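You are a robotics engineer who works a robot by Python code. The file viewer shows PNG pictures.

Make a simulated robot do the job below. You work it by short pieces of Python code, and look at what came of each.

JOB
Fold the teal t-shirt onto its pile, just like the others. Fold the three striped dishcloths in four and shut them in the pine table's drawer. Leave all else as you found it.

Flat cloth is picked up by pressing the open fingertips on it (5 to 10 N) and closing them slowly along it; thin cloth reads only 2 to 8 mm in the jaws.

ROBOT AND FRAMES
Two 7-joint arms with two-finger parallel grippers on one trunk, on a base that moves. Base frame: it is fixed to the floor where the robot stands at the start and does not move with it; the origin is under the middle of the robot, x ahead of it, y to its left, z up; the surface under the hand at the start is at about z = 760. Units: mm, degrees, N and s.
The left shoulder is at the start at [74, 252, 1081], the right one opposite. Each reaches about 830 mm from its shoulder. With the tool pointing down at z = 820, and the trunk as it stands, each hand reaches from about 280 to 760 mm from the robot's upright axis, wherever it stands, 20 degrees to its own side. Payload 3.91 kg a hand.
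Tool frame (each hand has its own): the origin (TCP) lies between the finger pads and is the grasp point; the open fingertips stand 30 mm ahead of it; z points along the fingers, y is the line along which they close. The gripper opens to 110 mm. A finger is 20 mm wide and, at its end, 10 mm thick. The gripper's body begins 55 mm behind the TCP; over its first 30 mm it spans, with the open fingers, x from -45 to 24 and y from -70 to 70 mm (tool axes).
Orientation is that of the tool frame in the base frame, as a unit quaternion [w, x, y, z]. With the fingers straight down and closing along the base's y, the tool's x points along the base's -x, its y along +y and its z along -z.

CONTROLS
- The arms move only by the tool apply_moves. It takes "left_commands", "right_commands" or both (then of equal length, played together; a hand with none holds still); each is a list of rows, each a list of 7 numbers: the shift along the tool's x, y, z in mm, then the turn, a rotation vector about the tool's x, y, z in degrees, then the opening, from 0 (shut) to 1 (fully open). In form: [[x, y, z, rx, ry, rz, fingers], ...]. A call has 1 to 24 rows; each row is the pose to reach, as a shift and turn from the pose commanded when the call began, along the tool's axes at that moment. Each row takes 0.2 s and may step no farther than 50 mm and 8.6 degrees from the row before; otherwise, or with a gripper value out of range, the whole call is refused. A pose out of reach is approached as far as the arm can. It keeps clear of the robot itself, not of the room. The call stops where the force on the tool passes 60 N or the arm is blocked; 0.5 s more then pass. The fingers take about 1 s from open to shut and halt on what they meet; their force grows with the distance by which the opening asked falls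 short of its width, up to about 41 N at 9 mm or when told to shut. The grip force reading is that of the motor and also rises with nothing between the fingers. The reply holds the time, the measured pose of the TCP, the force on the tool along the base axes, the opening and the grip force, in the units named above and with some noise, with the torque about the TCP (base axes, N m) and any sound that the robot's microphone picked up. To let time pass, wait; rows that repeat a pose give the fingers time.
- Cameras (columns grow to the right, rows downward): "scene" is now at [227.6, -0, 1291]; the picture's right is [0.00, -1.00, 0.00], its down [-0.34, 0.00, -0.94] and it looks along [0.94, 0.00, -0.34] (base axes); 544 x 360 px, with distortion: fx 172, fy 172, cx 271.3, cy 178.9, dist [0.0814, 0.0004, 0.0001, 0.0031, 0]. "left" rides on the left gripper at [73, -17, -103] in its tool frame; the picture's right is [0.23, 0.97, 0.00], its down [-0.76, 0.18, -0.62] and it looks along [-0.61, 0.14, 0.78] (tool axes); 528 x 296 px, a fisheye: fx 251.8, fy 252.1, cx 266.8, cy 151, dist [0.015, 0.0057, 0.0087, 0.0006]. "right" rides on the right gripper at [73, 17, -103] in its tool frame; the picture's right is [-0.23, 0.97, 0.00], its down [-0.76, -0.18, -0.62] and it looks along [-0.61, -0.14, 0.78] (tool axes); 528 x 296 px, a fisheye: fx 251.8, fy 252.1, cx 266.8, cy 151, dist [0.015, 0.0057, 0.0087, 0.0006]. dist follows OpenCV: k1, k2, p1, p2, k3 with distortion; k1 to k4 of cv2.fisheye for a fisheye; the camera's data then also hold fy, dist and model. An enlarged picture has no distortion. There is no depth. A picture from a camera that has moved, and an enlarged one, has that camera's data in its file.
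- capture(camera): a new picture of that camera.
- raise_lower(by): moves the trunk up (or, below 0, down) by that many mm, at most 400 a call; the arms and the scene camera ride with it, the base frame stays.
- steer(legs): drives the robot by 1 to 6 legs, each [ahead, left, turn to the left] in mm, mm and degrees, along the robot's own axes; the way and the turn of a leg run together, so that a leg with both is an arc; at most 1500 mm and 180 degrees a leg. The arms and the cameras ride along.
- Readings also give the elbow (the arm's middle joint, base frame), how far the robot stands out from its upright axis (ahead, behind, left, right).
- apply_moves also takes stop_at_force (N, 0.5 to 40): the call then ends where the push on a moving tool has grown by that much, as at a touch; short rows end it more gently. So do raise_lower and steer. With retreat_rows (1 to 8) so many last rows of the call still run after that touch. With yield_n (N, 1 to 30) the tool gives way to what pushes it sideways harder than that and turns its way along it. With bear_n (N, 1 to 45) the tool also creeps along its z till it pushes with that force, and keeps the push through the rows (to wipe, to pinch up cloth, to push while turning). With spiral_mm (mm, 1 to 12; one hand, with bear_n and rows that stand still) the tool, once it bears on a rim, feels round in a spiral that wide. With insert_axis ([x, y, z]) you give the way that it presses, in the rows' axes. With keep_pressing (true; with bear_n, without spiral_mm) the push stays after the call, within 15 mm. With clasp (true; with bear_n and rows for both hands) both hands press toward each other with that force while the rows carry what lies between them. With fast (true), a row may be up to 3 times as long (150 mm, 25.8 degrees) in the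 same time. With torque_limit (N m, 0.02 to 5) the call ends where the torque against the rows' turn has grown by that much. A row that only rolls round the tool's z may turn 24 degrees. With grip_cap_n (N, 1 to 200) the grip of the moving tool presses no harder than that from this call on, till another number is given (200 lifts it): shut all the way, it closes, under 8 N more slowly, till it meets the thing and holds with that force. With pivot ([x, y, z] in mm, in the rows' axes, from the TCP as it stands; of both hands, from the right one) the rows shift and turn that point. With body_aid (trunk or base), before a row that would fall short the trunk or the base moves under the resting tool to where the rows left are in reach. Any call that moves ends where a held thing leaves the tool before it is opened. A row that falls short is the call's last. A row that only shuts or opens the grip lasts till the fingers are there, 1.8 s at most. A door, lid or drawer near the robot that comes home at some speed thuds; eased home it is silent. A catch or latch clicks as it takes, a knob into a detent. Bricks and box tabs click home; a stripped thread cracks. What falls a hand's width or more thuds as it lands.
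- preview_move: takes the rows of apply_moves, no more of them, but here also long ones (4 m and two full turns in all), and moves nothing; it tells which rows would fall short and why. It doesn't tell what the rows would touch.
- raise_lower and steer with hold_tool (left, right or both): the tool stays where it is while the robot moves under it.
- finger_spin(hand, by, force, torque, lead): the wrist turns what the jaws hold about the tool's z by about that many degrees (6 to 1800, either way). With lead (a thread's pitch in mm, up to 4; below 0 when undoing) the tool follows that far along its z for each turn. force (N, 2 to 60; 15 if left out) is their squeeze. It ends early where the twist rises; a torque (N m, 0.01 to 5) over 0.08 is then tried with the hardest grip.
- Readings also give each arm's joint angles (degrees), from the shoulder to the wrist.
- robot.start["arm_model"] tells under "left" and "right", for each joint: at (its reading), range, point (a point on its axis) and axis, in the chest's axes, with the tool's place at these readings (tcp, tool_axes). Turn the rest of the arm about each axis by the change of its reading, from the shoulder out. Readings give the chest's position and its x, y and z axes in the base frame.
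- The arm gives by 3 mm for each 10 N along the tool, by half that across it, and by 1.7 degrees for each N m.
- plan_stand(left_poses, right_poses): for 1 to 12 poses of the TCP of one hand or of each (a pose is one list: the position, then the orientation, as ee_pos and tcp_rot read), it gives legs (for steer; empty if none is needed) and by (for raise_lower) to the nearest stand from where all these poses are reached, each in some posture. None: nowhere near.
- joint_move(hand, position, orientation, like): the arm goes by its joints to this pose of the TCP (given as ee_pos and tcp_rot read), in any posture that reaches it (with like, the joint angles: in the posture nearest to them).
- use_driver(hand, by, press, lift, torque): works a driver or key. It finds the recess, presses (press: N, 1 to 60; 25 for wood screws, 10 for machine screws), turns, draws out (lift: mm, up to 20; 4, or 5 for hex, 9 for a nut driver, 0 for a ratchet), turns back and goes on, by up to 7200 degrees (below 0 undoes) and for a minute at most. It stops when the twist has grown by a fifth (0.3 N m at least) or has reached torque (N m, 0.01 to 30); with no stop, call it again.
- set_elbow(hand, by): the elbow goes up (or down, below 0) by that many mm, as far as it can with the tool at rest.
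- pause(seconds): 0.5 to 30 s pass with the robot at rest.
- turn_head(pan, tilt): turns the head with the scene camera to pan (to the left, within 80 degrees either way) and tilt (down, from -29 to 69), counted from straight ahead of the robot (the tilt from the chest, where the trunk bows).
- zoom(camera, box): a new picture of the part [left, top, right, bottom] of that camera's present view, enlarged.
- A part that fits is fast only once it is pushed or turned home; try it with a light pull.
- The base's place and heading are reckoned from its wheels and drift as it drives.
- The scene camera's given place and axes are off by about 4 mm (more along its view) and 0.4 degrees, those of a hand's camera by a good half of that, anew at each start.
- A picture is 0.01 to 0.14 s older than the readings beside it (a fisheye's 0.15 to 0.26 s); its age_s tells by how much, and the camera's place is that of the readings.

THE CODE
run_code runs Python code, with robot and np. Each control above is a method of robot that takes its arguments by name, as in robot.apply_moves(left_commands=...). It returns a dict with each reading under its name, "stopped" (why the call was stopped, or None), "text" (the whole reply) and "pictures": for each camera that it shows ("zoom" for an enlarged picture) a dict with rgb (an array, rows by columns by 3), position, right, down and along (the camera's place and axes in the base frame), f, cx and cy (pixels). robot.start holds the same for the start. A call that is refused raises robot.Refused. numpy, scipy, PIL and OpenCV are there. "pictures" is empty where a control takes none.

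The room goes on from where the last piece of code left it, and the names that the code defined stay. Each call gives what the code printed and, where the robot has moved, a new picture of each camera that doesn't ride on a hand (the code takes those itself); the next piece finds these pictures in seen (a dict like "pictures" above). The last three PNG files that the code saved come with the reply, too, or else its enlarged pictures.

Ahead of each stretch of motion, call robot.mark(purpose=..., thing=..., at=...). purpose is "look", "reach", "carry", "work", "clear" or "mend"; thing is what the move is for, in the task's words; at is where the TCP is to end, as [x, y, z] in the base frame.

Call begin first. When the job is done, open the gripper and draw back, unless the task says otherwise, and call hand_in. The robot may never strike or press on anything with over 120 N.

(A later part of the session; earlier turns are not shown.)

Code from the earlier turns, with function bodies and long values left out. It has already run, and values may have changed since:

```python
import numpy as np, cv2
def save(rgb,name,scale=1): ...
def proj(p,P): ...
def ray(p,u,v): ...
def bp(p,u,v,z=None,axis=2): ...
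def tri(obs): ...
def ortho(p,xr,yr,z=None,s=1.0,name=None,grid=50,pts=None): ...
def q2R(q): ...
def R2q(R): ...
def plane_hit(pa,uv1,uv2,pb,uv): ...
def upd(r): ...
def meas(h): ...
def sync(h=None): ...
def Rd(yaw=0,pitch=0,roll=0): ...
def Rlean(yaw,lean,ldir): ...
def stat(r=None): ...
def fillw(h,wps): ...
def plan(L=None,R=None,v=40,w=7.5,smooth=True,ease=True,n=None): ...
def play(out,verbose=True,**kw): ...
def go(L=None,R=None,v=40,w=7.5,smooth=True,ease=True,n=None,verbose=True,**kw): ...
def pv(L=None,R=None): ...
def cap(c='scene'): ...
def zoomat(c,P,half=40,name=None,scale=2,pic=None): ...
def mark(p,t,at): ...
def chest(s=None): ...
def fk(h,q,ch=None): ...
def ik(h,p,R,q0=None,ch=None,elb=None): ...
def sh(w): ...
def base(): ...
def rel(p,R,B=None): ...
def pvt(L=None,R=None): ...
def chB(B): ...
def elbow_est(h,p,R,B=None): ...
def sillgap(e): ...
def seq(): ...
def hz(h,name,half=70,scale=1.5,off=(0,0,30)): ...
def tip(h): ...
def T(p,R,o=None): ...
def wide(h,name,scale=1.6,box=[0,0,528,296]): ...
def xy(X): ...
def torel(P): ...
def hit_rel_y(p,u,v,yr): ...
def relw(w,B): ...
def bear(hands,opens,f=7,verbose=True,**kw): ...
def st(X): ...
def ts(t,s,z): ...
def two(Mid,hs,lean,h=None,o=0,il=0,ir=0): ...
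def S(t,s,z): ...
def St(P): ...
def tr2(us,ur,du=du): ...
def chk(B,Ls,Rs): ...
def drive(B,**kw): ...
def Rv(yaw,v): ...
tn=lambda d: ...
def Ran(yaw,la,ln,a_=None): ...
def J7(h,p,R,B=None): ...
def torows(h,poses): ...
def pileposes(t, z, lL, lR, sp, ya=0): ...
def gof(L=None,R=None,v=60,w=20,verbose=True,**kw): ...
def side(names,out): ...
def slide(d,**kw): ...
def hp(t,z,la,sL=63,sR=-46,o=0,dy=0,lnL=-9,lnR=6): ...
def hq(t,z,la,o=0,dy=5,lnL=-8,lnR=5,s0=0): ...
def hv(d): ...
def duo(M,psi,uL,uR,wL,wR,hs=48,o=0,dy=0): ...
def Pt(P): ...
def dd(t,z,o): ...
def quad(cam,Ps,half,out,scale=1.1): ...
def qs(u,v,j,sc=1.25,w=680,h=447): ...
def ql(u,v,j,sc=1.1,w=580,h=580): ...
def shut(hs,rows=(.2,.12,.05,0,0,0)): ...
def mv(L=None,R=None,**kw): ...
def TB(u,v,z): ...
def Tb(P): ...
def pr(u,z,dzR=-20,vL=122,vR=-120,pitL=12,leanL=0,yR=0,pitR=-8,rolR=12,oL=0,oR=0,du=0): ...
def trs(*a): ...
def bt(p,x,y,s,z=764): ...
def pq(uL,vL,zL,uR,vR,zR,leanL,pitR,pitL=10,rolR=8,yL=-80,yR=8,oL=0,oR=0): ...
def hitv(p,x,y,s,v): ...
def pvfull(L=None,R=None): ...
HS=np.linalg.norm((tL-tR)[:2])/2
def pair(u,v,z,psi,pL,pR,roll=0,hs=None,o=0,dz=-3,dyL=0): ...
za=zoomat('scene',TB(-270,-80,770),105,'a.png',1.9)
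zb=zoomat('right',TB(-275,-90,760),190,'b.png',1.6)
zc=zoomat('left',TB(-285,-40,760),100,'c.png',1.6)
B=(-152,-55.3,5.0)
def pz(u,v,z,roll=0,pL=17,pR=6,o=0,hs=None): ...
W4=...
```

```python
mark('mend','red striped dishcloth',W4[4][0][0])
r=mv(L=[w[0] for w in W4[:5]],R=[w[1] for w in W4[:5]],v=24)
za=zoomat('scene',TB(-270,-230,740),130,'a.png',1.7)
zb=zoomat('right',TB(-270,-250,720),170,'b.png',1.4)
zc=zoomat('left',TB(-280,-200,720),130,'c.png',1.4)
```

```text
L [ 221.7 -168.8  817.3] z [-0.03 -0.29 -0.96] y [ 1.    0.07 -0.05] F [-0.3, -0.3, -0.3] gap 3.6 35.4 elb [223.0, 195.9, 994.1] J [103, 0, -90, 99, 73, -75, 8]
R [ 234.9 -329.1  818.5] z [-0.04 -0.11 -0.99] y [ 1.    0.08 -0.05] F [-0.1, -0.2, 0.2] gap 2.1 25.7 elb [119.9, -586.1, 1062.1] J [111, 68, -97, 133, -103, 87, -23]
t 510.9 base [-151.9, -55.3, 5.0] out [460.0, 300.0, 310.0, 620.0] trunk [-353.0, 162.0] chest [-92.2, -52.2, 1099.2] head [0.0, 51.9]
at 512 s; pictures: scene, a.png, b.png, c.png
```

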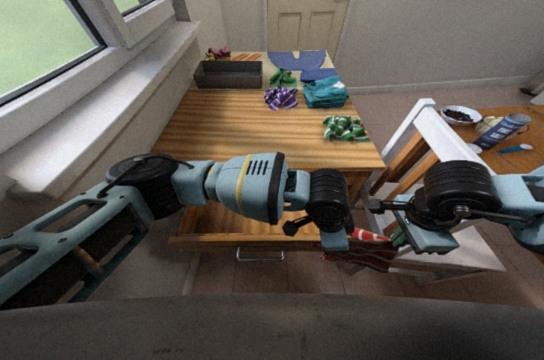

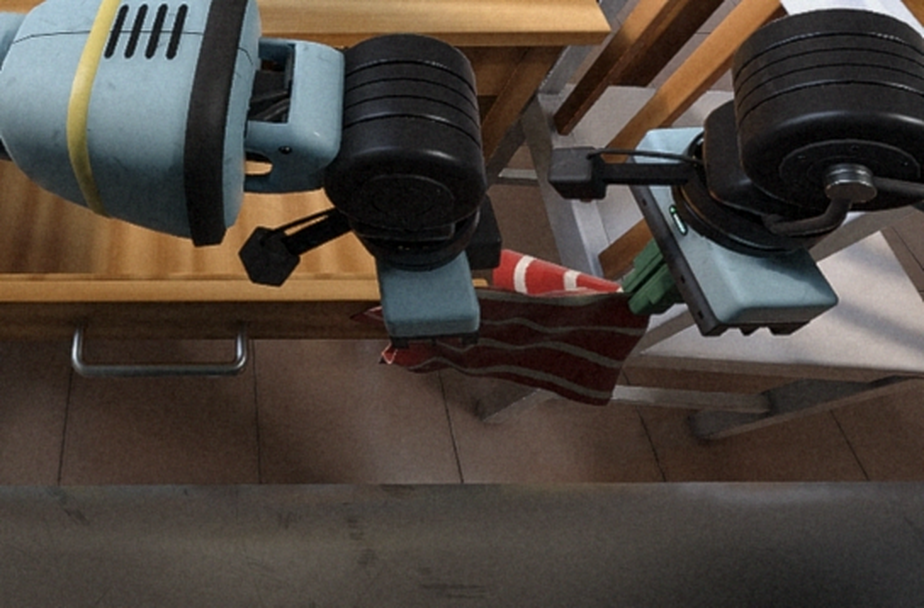

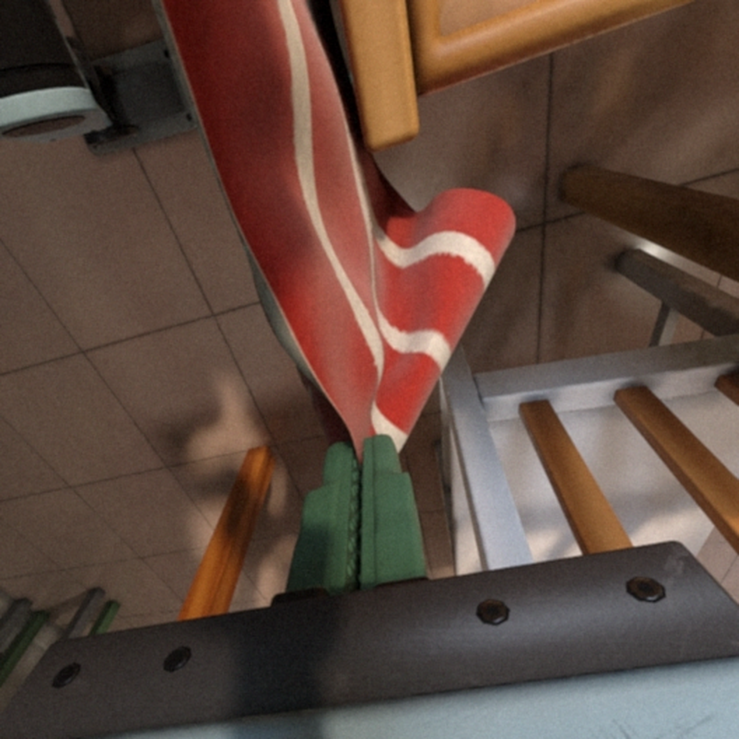

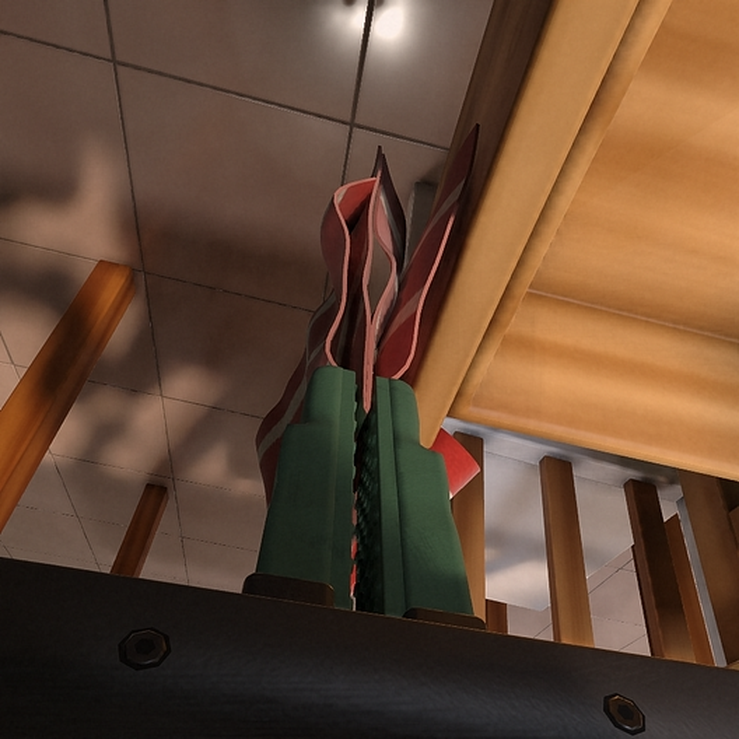

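```python
def py(u,v,z,dpsi=0,roll=0,pL=17,pR=6,o=0,hs=None): return pair(u,v,z,-85.3+dpsi,pL,pR,roll=roll,hs=HS+2.5 if hs is None else hs,dz=0,o=o)
W5=[py(-283,-205,788,6),py(-283,-165,788,8),py(-282,-132,800,7),py(-280,-104,820,4)]
mark('mend','red striped dishcloth',W5[-1][0][0])
r=mv(L=[w[0] for w in W5],R=[w[1] for w in W5],v=16)
za=zoomat('scene',TB(-270,-110,750),130,'a.png',1.7)
zb=zoomat('right',TB(-275,-140,740),170,'b.png',1.4)
zc=zoomat('left',TB(-280,-70,740),130,'c.png',1.4)
```

```text
L [206.7 -41.3 845.6] z [ 0.04 -0.29 -0.96] y [ 0.99  0.15 -0.  ] F [0.0, -1.0, -0.1] gap 3.6 35.2 elb [206.0, 322.1, 1019.0] J [108, 21, -90, 123, 73, -76, 15]
R [ 231.7 -201.4  846.5] z [ 0.01 -0.1  -0.99] y [ 0.99  0.15 -0.  ] F [-0.3, 0.7, 0.3] gap 2.1 26.6 elb [221.1, -489.9, 1055.2] J [113, 44, -93, 133, -99, 93, -4]
t 514.6 base [-152.0, -55.3, 5.0] out [450.0, 310.0, 400.0, 530.0] trunk [-353.0, 162.0] chest [-92.3, -52.2, 1099.0] head [0.0, 51.9]
at 515 s; pictures: scene, a.png, b.png, c.png
```

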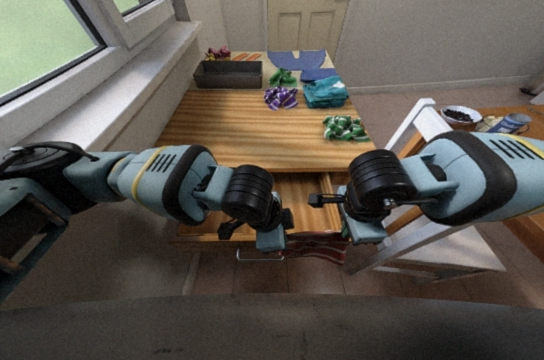

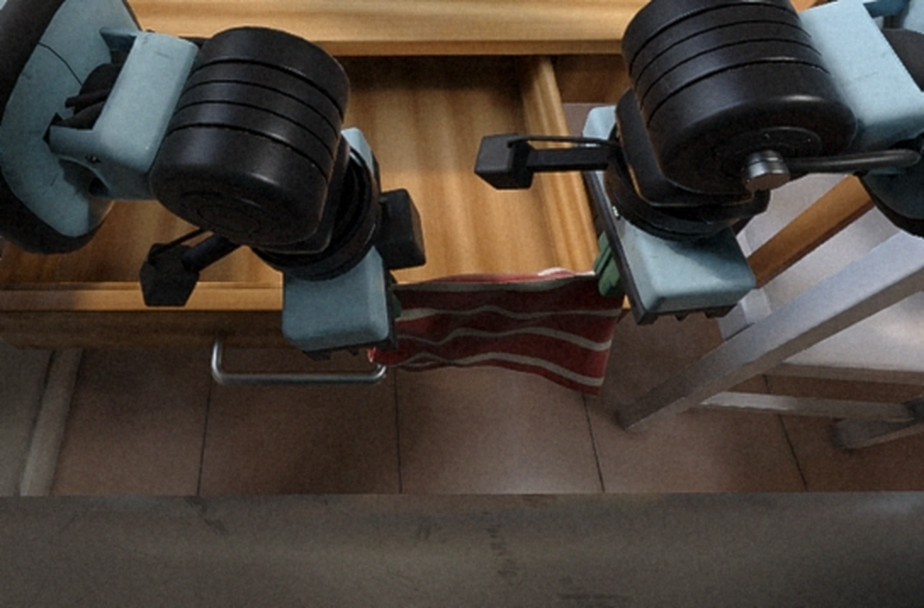

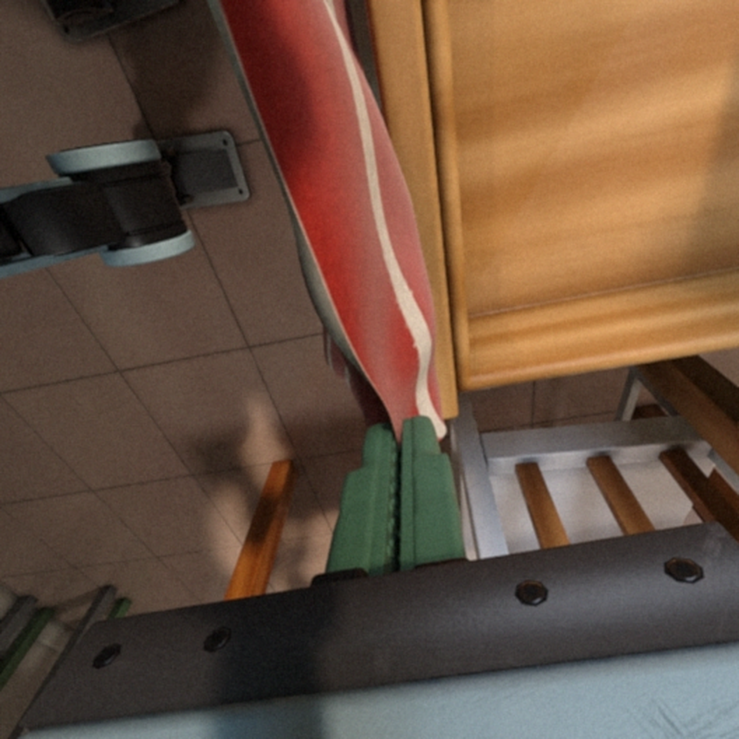

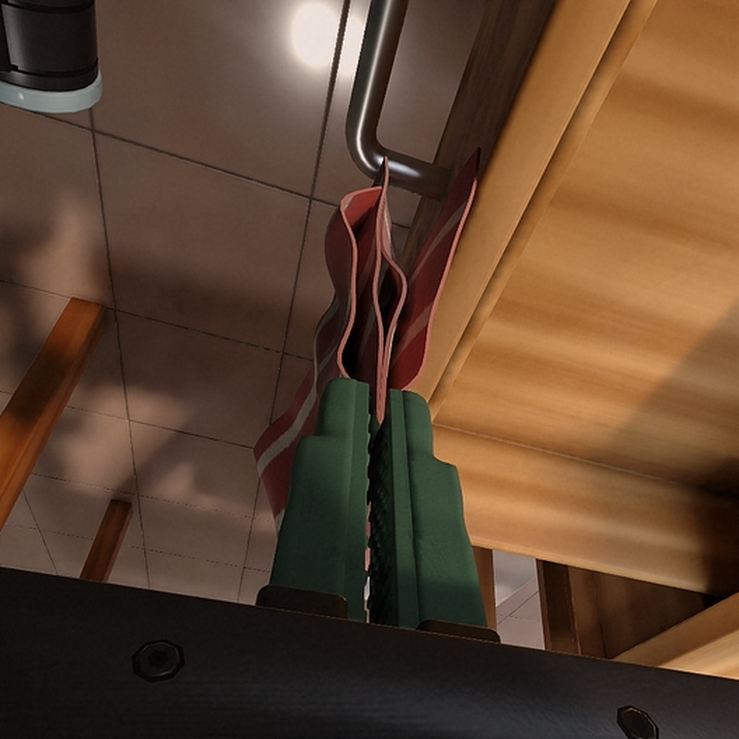

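```python
W6=[py(-252,-94,814,2),py(-207,-86,792,0,1),py(-165,-80,762,0,3),py(-133,-75,728,0,5),py(-110,-70,698,0,6),py(-93,-66,672,0,6)]
for w in W6[-2:]: chk(B,[w[0]],[w[1]])
mark('carry','red striped dishcloth',W6[-1][0][0])
r=mv(L=[w[0] for w in W6],R=[w[1] for w in W6],v=20)
za=zoomat('scene',TB(-150,-70,660),150,'a.png',1.7)
zb=zoomat('right',TB(-150,-110,650),150,'b.png',1.4)
zc=zoomat('left',TB(-150,-20,650),130,'c.png',1.4)
```

```text
(-152, -55.3, 5.0) L d506 w(513,71) sg95 | R d487 w(512,-126)
(-152, -55.3, 5.0) L d529 w(530,75) sg103 | R d513 w(529,-122)
L [393.6  12.1 697.6] z [ 0.13 -0.28 -0.95] y [0.99 0.11 0.1 ] F [0.0, -0.6, -0.1] gap 3.6 35.0 elb [193.2, 305.9, 960.1] J [97, 18, -92, 80, 72, -58, -26]
R [ 407.4 -149.3  699. ] z [ 0.11 -0.09 -0.99] y [0.99 0.09 0.1 ] F [0.0, 0.3, 0.8] gap 2.1 25.8 elb [251.9, -391.0, 986.2] J [102, 25, -98, 85, -113, 75, -24]
t 518.0 base [-152.0, -55.3, 5.0] out [600.0, 310.0, 400.0, 440.0] trunk [-353.0, 162.0] chest [-92.2, -52.2, 1098.9] head [0.0, 51.9]
at 518 s; pictures: scene, a.png, b.png, c.png
```

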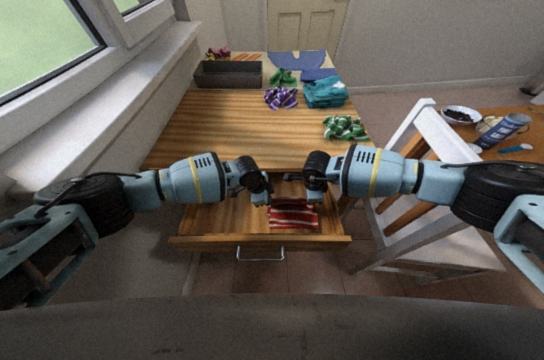

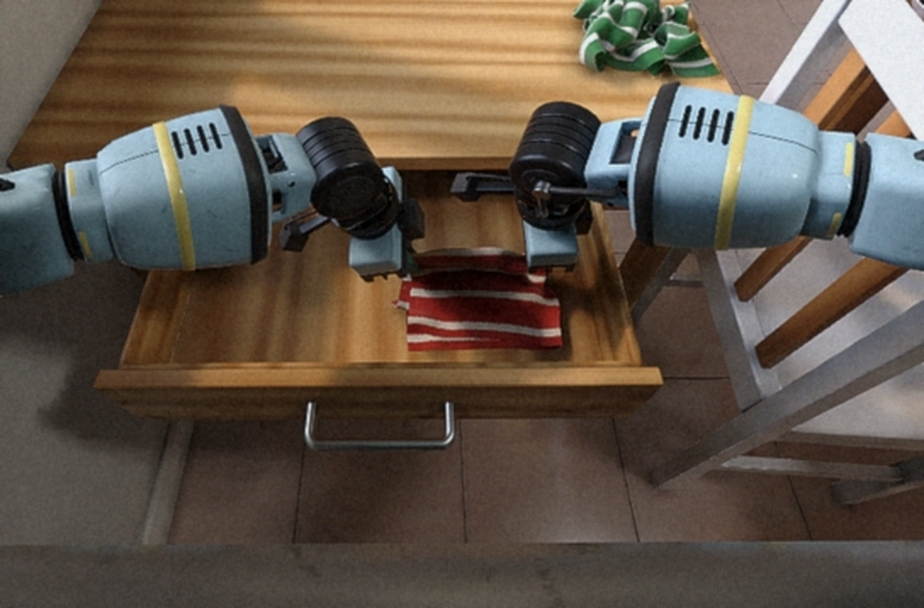

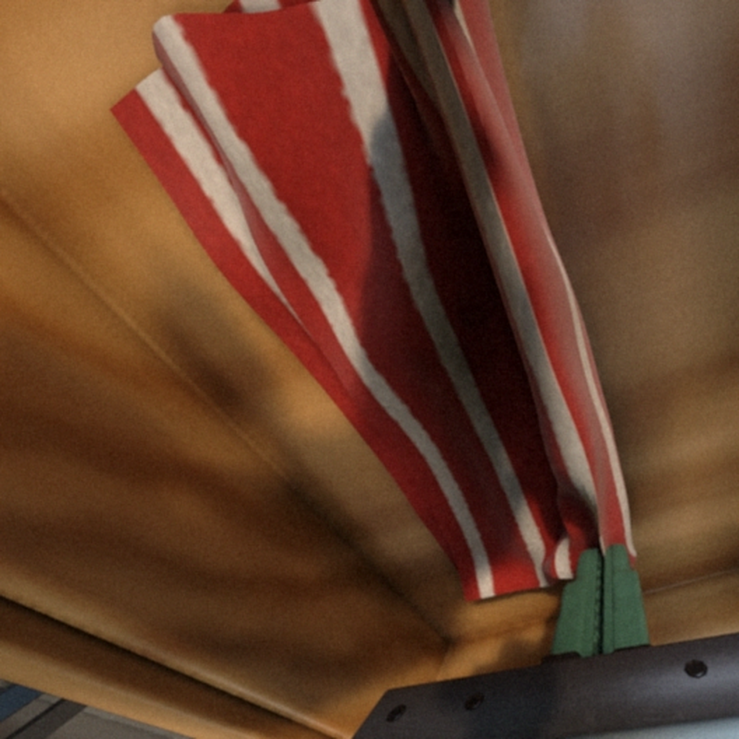

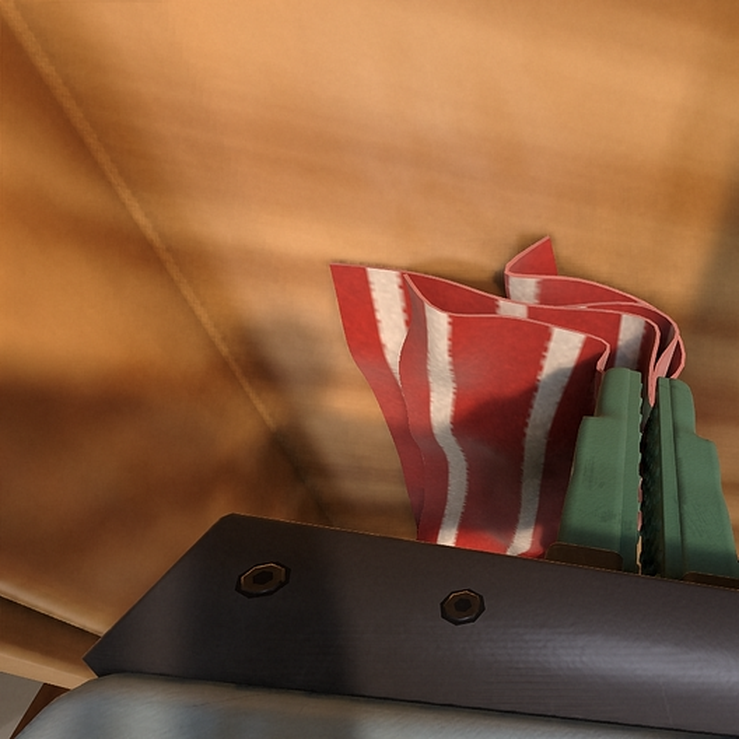

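```python
print('hem',bt(za,408,350,1.7,640),bt(za,561,346,1.7,640),bt(zc,330,263,1.4,640),bt(zc,505,270,1.4,641),bt(zc,548,238,1.4,639),bt(zc,404,273,1.4,646))
W7=[py(-78,-65,668,0,11),py(-62,-64,664,0,18)]
mark('carry','red striped dishcloth',W7[-1][0][0])
r=mv(L=[w[0] for w in W7],R=[w[1] for w in W7],v=10)
za=zoomat('scene',TB(-120,-70,660),130,'a.png',1.7)
zb=zoomat('right',TB(-110,-110,650),150,'b.png',1.4)
zc=zoomat('left',TB(-110,0,650),100,'c.png',1.5)
```

```text
hem [-187.    5.  640.] [-182. -172.  640.] [-189.   17.  640.] [-139.   27.  641.] [-128.   38.  639.] [-166.   23.  646.]
L [418.8  15.9 688.9] z [ 0.33 -0.25 -0.91] y [0.94 0.17 0.3 ] F [-0.2, -0.2, 0.1] gap 3.3 35.5 elb [191.2, 306.1, 955.9] J [96, 19, -95, 81, 56, -52, -15]
R [ 432.5 -144.4  689.6] z [ 0.32 -0.07 -0.94] y [0.94 0.11 0.31] F [0.1, 0.1, 0.5] gap 2.1 26.0 elb [250.0, -391.0, 980.0] J [101, 25, -100, 86, -127, 69, -17]
t 519.4 base [-152.0, -55.3, 5.0] out [610.0, 300.0, 400.0, 440.0] trunk [-353.0, 162.0] chest [-92.2, -52.2, 1099.3] head [0.0, 51.9]
at 519 s; pictures: scene, a.png, b.png, c.png
```

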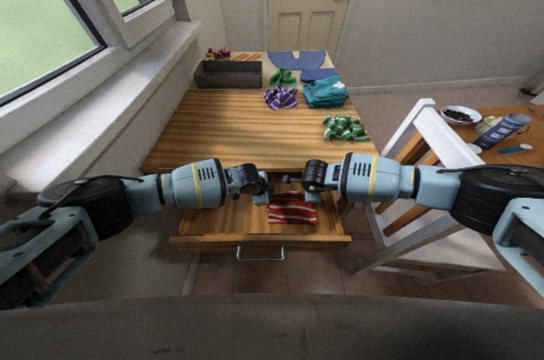

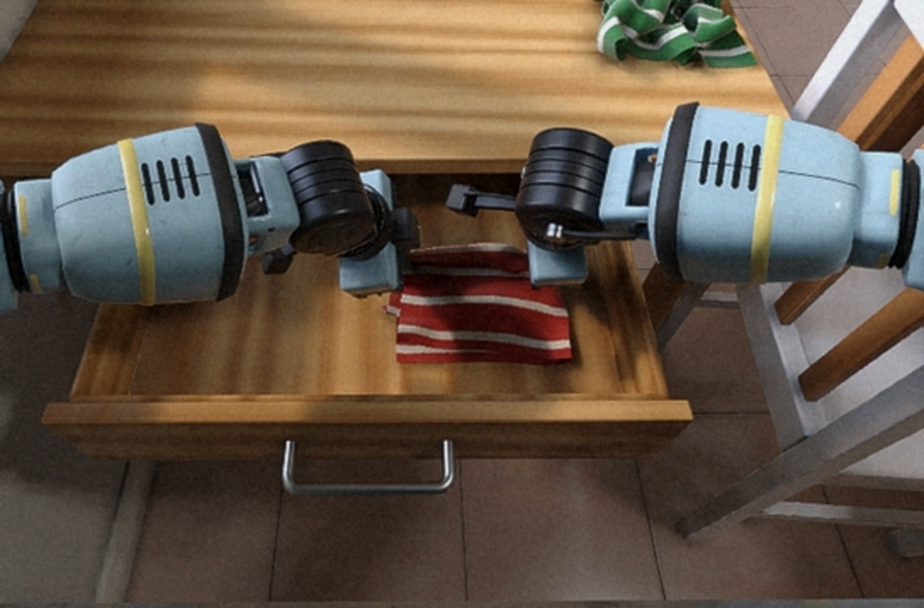

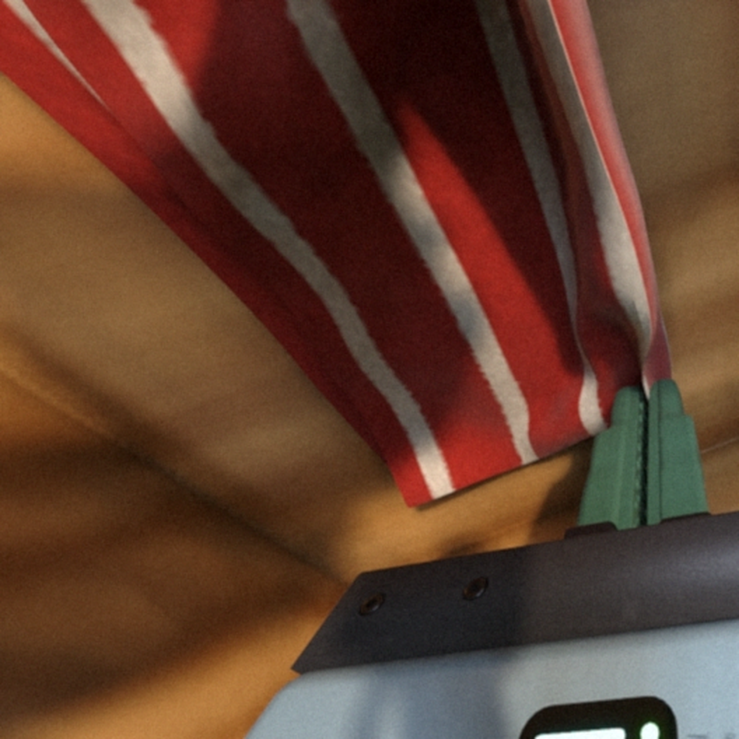

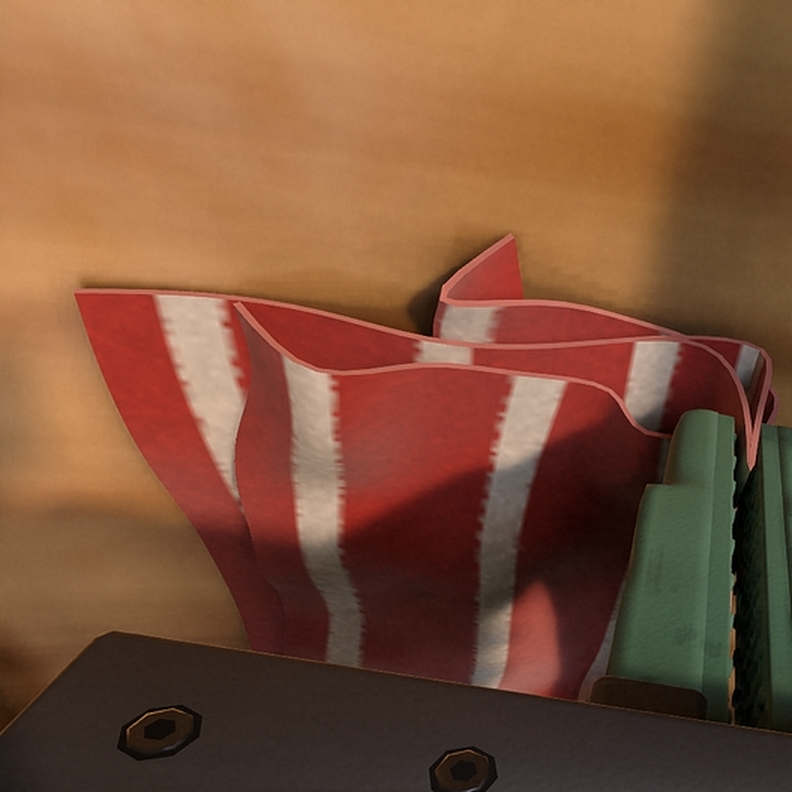

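```python
W8=[py(-78,-66,690,0,10),py(-105,-70,730,0,3)]
mark('mend','red striped dishcloth',W8[-1][0][0])
r=mv(L=[w[0] for w in W8],R=[w[1] for w in W8],v=16)
za=zoomat('scene',TB(-120,-70,680),130,'a.png',1.7)
zb=zoomat('right',TB(-105,-110,670),150,'b.png',1.4)
zc=zoomat('left',TB(-115,0,660),100,'c.png',1.5)
```

```text
L [383.7   7.4 755.9] z [ 0.08 -0.28 -0.96] y [0.99 0.1  0.05] F [0.2, 0.0, -0.1] gap 3.3 35.3 elb [202.0, 315.0, 992.1] J [103, 20, -91, 86, 78, -64, -24]
R [ 397.5 -153.8  757.3] z [ 0.07 -0.1  -0.99] y [0.99 0.09 0.06] F [-0.2, 0.3, 0.3] gap 2.1 26.2 elb [256.0, -405.9, 1017.0] J [107, 28, -96, 91, -107, 81, -23]
t 521.3 base [-152.0, -55.3, 5.0] out [590.0, 310.0, 400.0, 450.0] trunk [-353.0, 162.0] chest [-92.0, -52.5, 1098.5] head [0.0, 51.9]
at 521 s; pictures: scene, a.png, b.png, c.png
```

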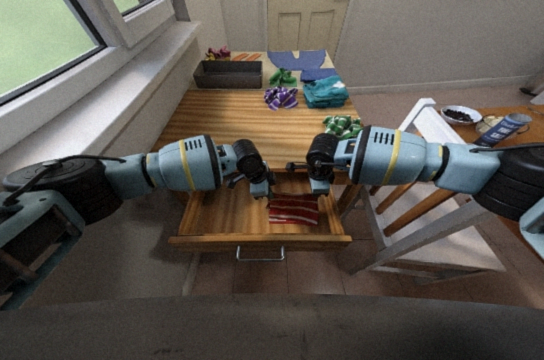

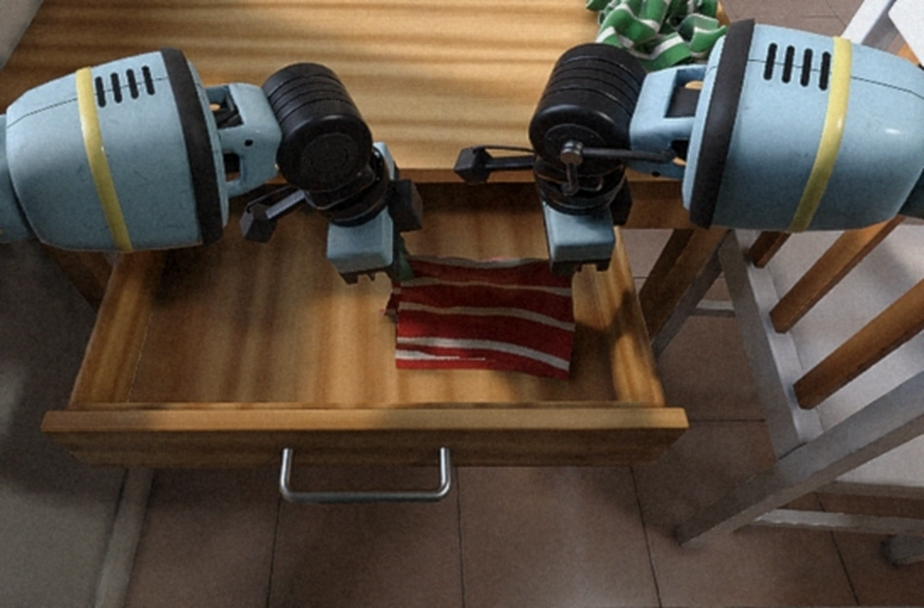

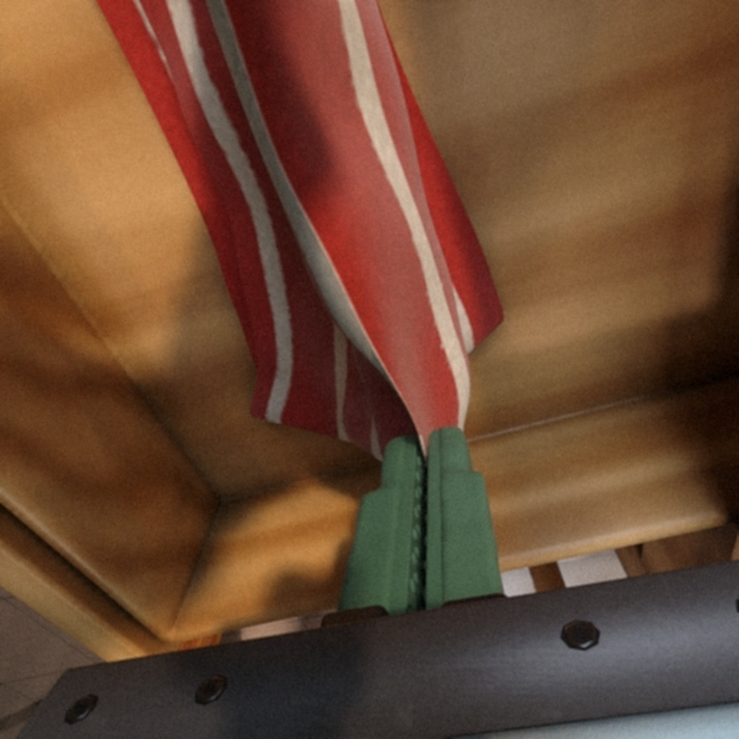

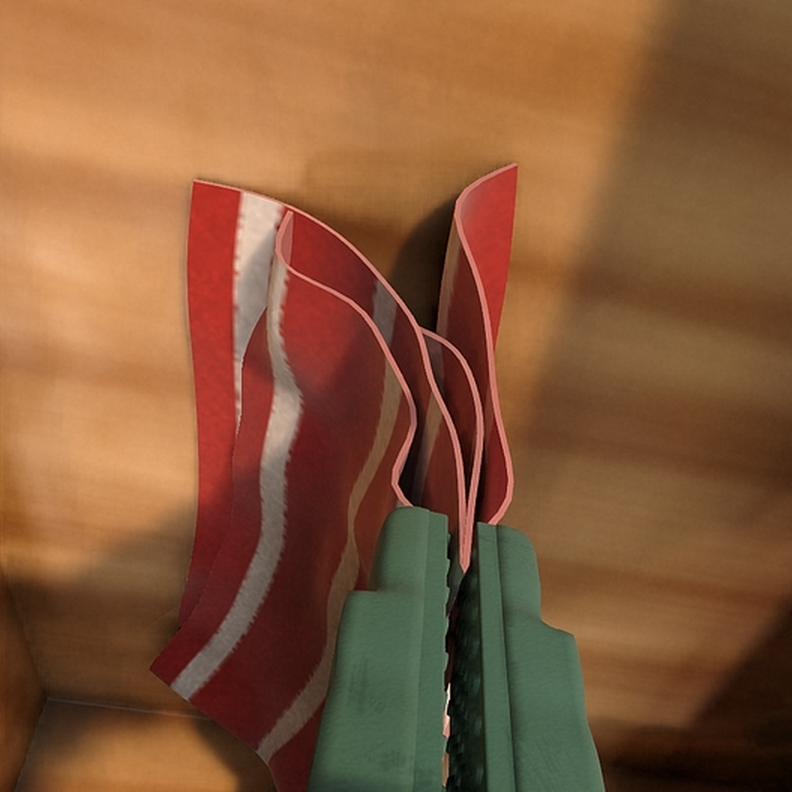

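```python
W9=[py(-125,-72,790),py(-170,-76,860),py(-240,-82,886),py(-305,-88,876,0,-5),py(-322,-92,845,0,-8)]
mark('mend','red striped dishcloth',W9[-1][0][0])
r=mv(L=[w[0] for w in W9],R=[w[1] for w in W9],v=28)
za=zoomat('scene',TB(-290,-95,770),130,'a.png',1.7)
zb=zoomat('right',TB(-300,-130,760),170,'b.png',1.4)
zc=zoomat('left',TB(-310,-50,760),130,'c.png',1.4)
```

```text
L [174.  -32.2 870.5] z [-0.11 -0.3  -0.95] y [ 0.99  0.04 -0.13] F [-0.1, -0.3, 0.0] gap 3.3 35.4 elb [204.9, 332.1, 1034.0] J [110, 23, -87, 126, 85, -75, 10]
R [ 187.3 -193.   871.2] z [-0.13 -0.12 -0.98] y [ 0.99  0.07 -0.14] F [-0.1, -0.1, 0.3] gap 2.1 25.5 elb [229.1, -479.1, 1059.2] J [114, 42, -89, 135, -87, 96, 4]
t 524.6 base [-152.0, -55.3, 5.0] out [450.0, 310.0, 410.0, 520.0] trunk [-353.0, 162.0] chest [-92.1, -52.3, 1098.2] head [0.0, 51.9]
at 526 s; pictures: scene, a.png, b.png, c.png
```

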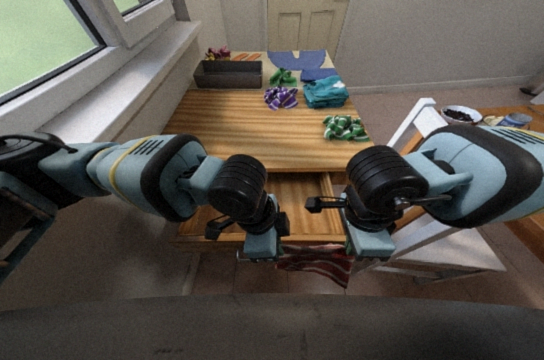

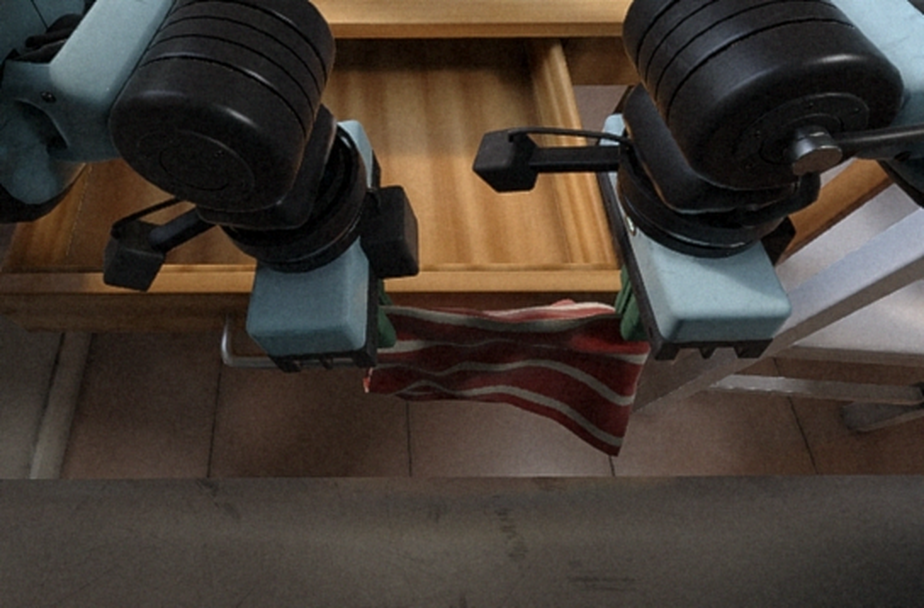

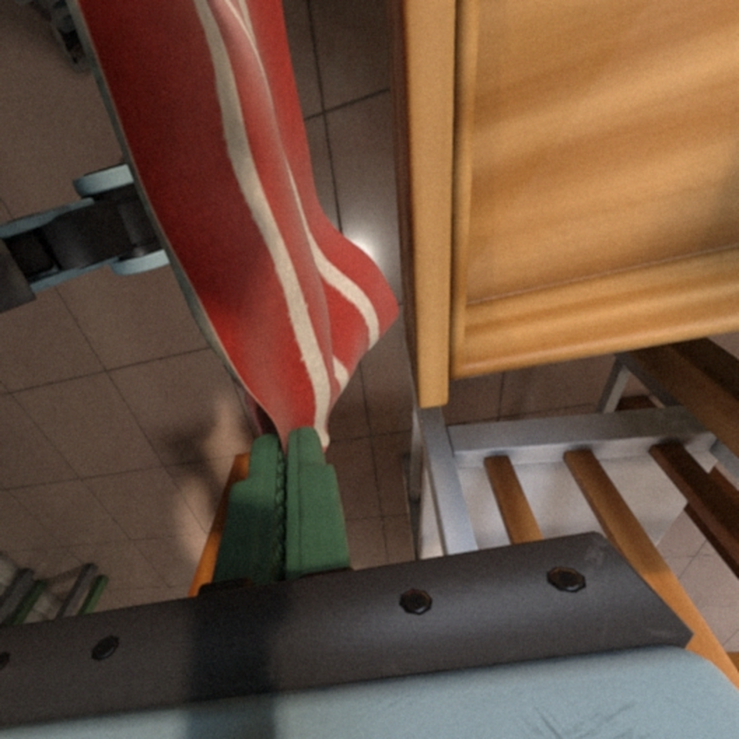

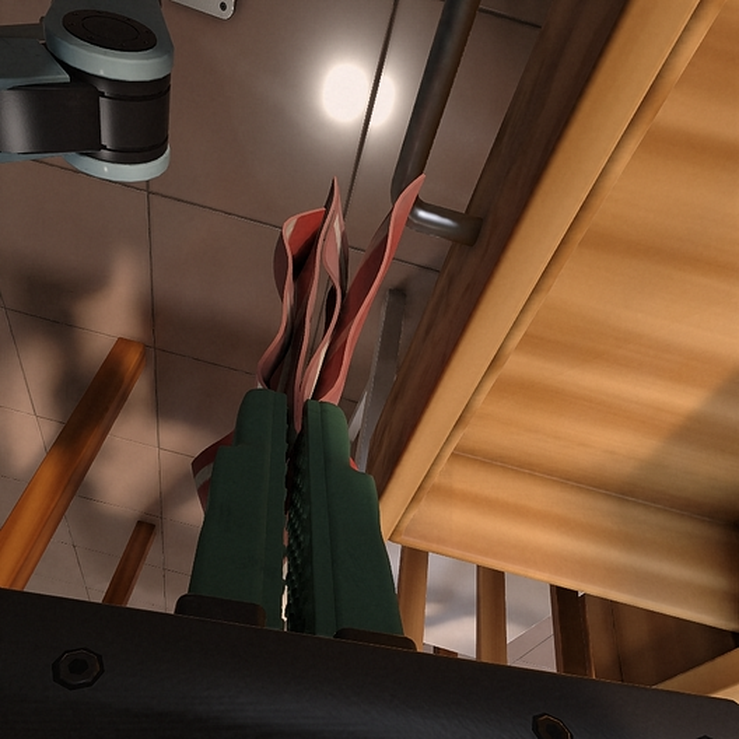

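```python
W10=[py(-320,-118,808,0,-7),py(-296,-126,796,0,-4),py(-268,-116,796,0,-2),py(-240,-98,798),py(-212,-86,778),py(-190,-79,742,0,-3),py(-174,-74,704,0,-6),py(-160,-71,679,0,-6),py(-132,-68,667,0,0),py(-96,-66,663,0,9),py(-62,-64,663,0,18)]
mark('mend','red striped dishcloth',W10[-1][0][0])
r=mv(L=[w[0] for w in W10],R=[w[1] for w in W10],v=18)
za=zoomat('scene',TB(-120,-70,660),130,'a.png',1.7)
zb=zoomat('right',TB(-110,-110,650),150,'b.png',1.4)
zc=zoomat('left',TB(-110,0,650),100,'c.png',1.5)
```

```text
L [419.1  16.2 687.3] z [ 0.33 -0.25 -0.91] y [0.94 0.17 0.29] F [0.0, -0.1, 0.3] gap 3.3 35.6 elb [192.9, 306.1, 961.1] J [98, 18, -97, 81, 57, -50, -15]
R [ 432.5 -144.6  688.8] z [ 0.32 -0.07 -0.95] y [0.95 0.11 0.31] F [-0.1, 0.5, 0.4] gap 2.1 26.4 elb [251.1, -390.8, 983.2] J [102, 25, -101, 86, -126, 68, -17]
t 530.8 base [-152.0, -55.3, 5.0] out [610.0, 310.0, 400.0, 440.0] trunk [-353.0, 162.0] chest [-92.1, -51.9, 1098.8] head [0.0, 51.9]
at 531 s; pictures: scene, a.png, b.png, c.png
```

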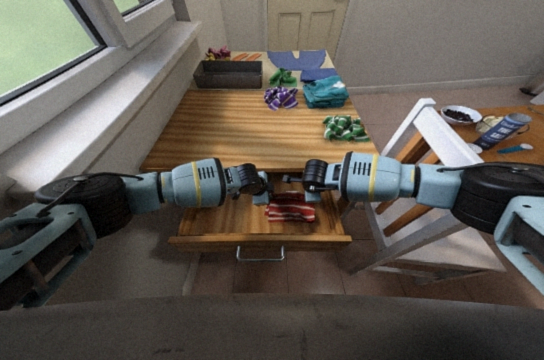

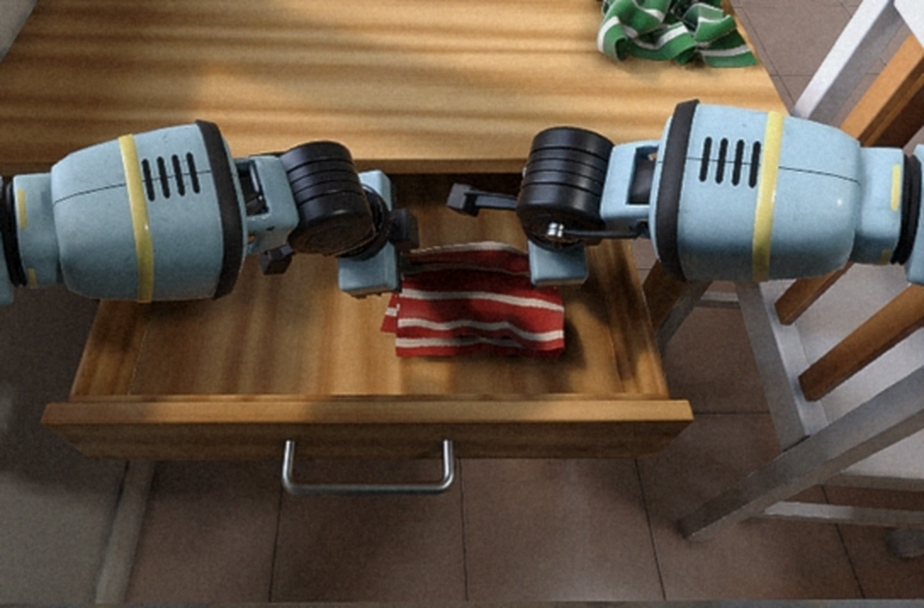

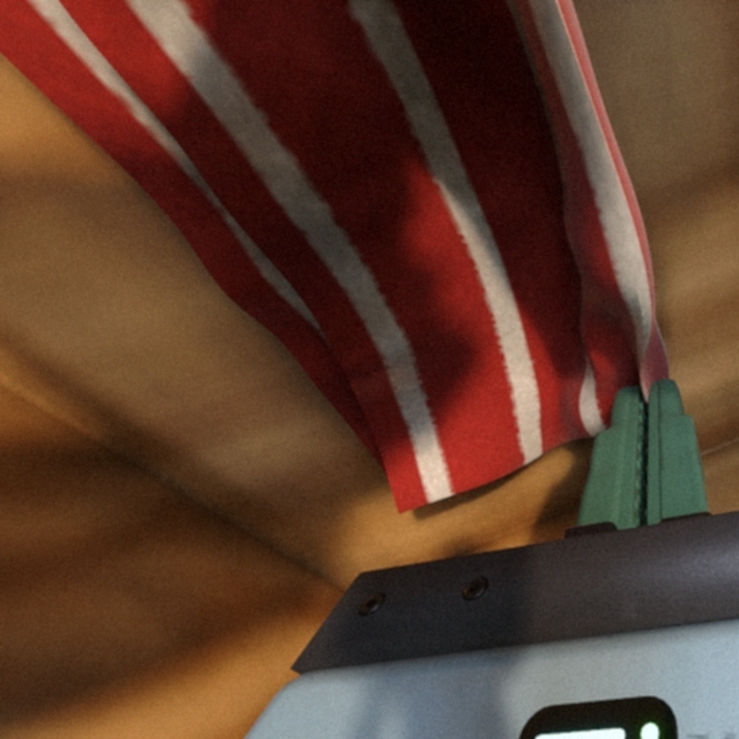

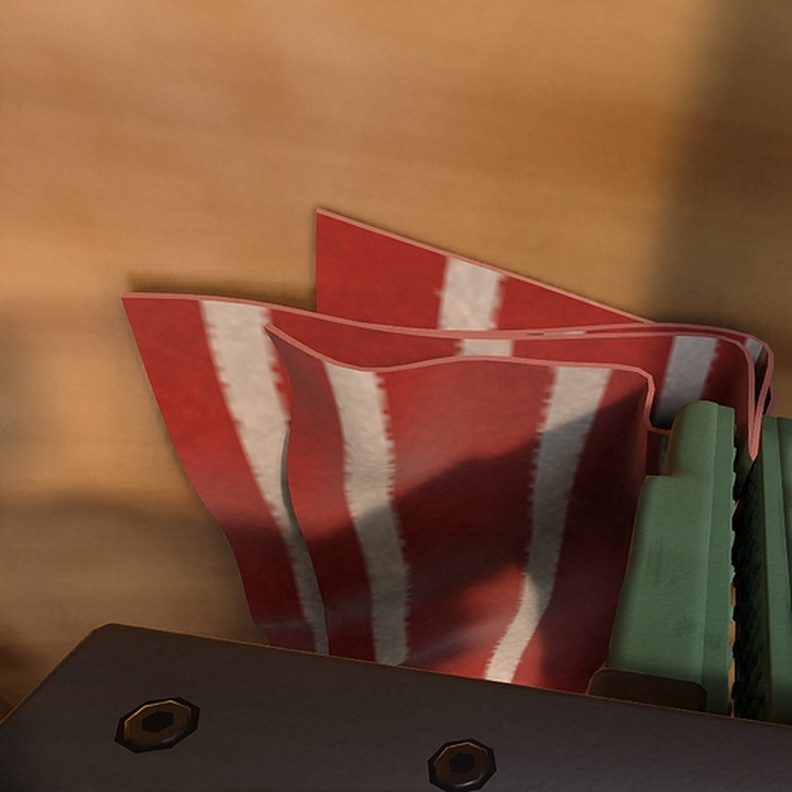

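```python
za=zoomat('scene',TB(-140,-125,650),70,'a.png',1.9)
zb=zoomat('right',TB(-140,-120,645),85,'b.png',1.6)
zc=zoomat('left',TB(-150,-80,645),110,'c.png',1.6)
```

```text
at 531 s; pictures: a.png, b.png, c.png
```

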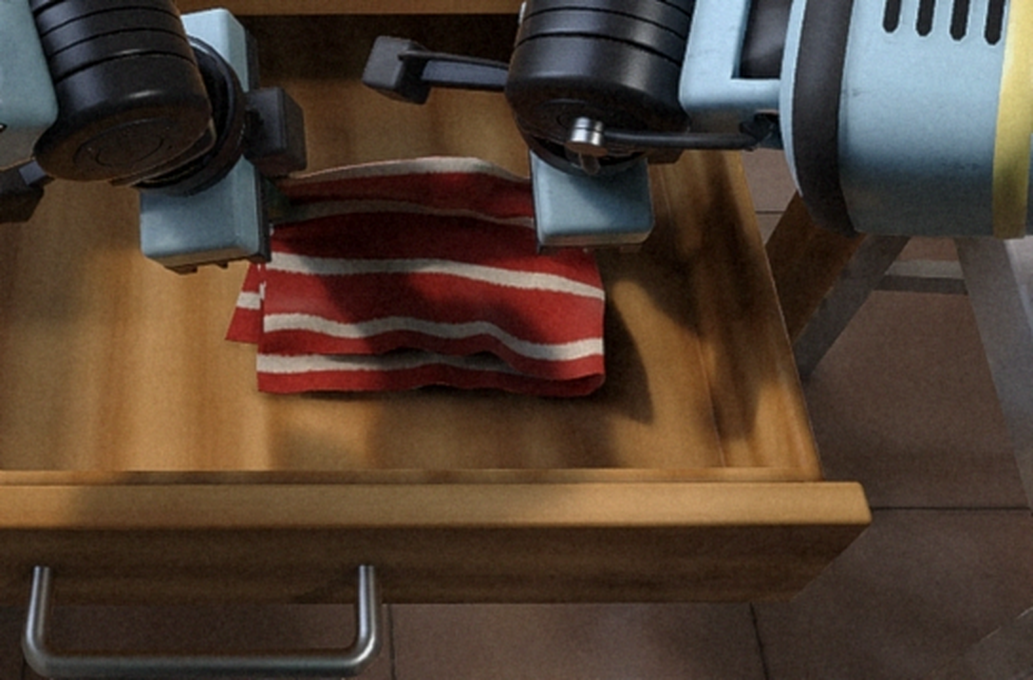

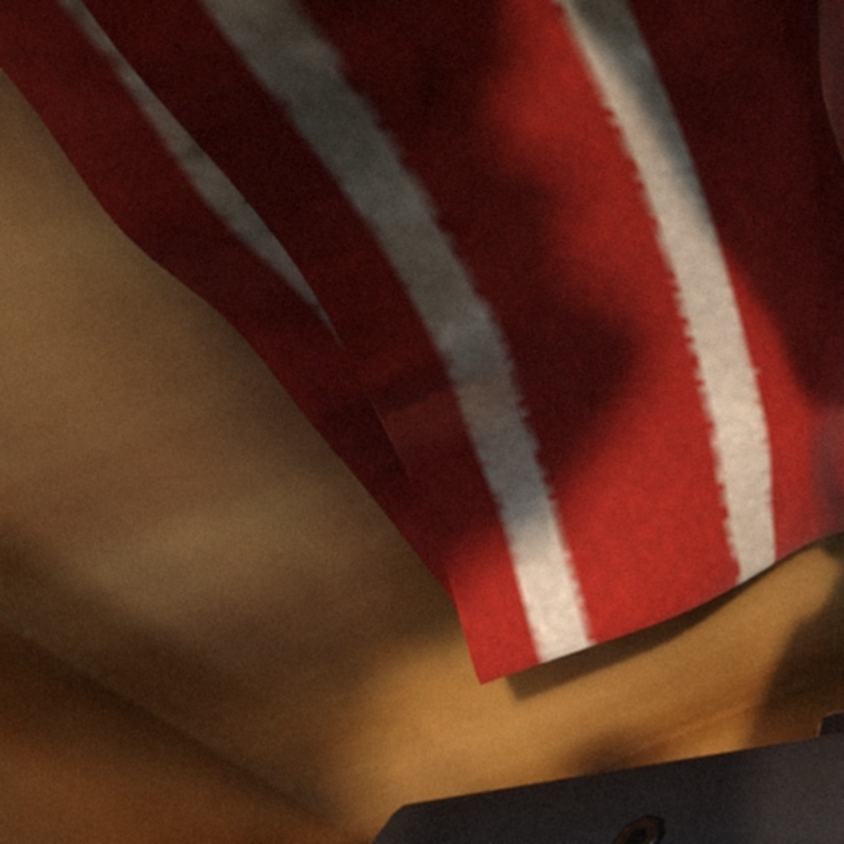

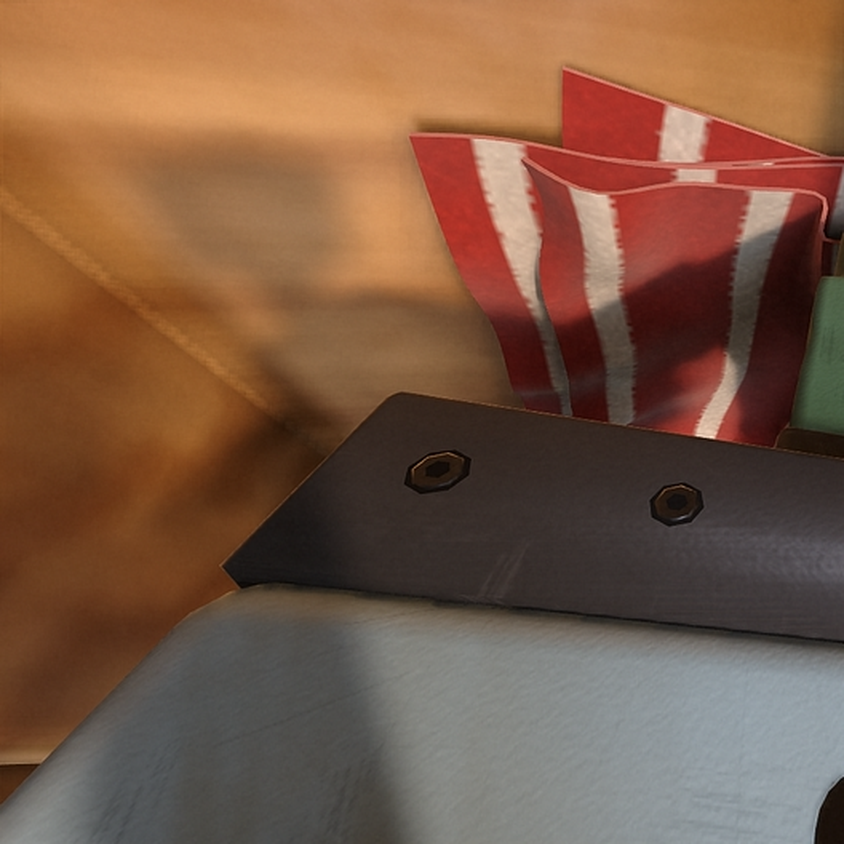

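```python
zq=zoomat('scene',TB(0,-60,760),200);zw=wide('L','b.png',1.4)
W11=[py(-58,-64,663,0,19,o=.08),py(-53,-64,664,0,21,o=.16),py(-47,-64,668,0,23,o=.24),py(-41,-64,680,0,24,o=.30),py(-37,-64,696,0,24,o=.32),py(-40,-64,720,0,20,o=.34),py(-52,-64,752,0,14,o=.36),py(-70,-64,785,0,8,o=.36)]
print('rim',[bt(zq,x,np.argmin(np.diff(np.asarray(zq['rgb']).astype(float)[150:215,x,0]))+150,1,762)[:2].tolist() for x in (60,100,440)])
mark('clear','red striped dishcloth',W11[-1][0][0])
r=play({'L':[w[0] for w in W11],'R':[w[1] for w in W11]})
za=zoomat('scene',TB(-110,-70,650),110,'a.png',1.8)
zb=zoomat('right',TB(-110,-100,645),130,'b.png',1.5)
zc=zoomat('left',TB(-110,-30,645),130,'c.png',1.5)
```

```text
rim [[-29.0, 510.0], [64.0, 443.0], [81.0, -527.0]]
L [415.5  15.7 809.9] z [ 0.16 -0.28 -0.95] y [0.98 0.12 0.13] F [-0.4, -0.1, 0.3] gap 40.8 0.0 elb [208.9, 319.1, 1023.1] J [109, 21, -90, 86, 79, -66, -23]
R [ 429.6 -144.9  811.5] z [ 0.15 -0.09 -0.98] y [0.99 0.1  0.14] F [0.1, -0.1, 0.3] gap 40.5 0.2 elb [262.9, -400.1, 1043.1] J [112, 27, -94, 90, -107, 84, -25]
t 533.6 base [-152.0, -55.3, 5.0] out [620.0, 310.0, 400.0, 450.0] trunk [-353.0, 162.0] chest [-92.1, -52.2, 1097.9] head [0.0, 51.9]
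at 534 s; pictures: scene, a.png, b.png, c.png
```

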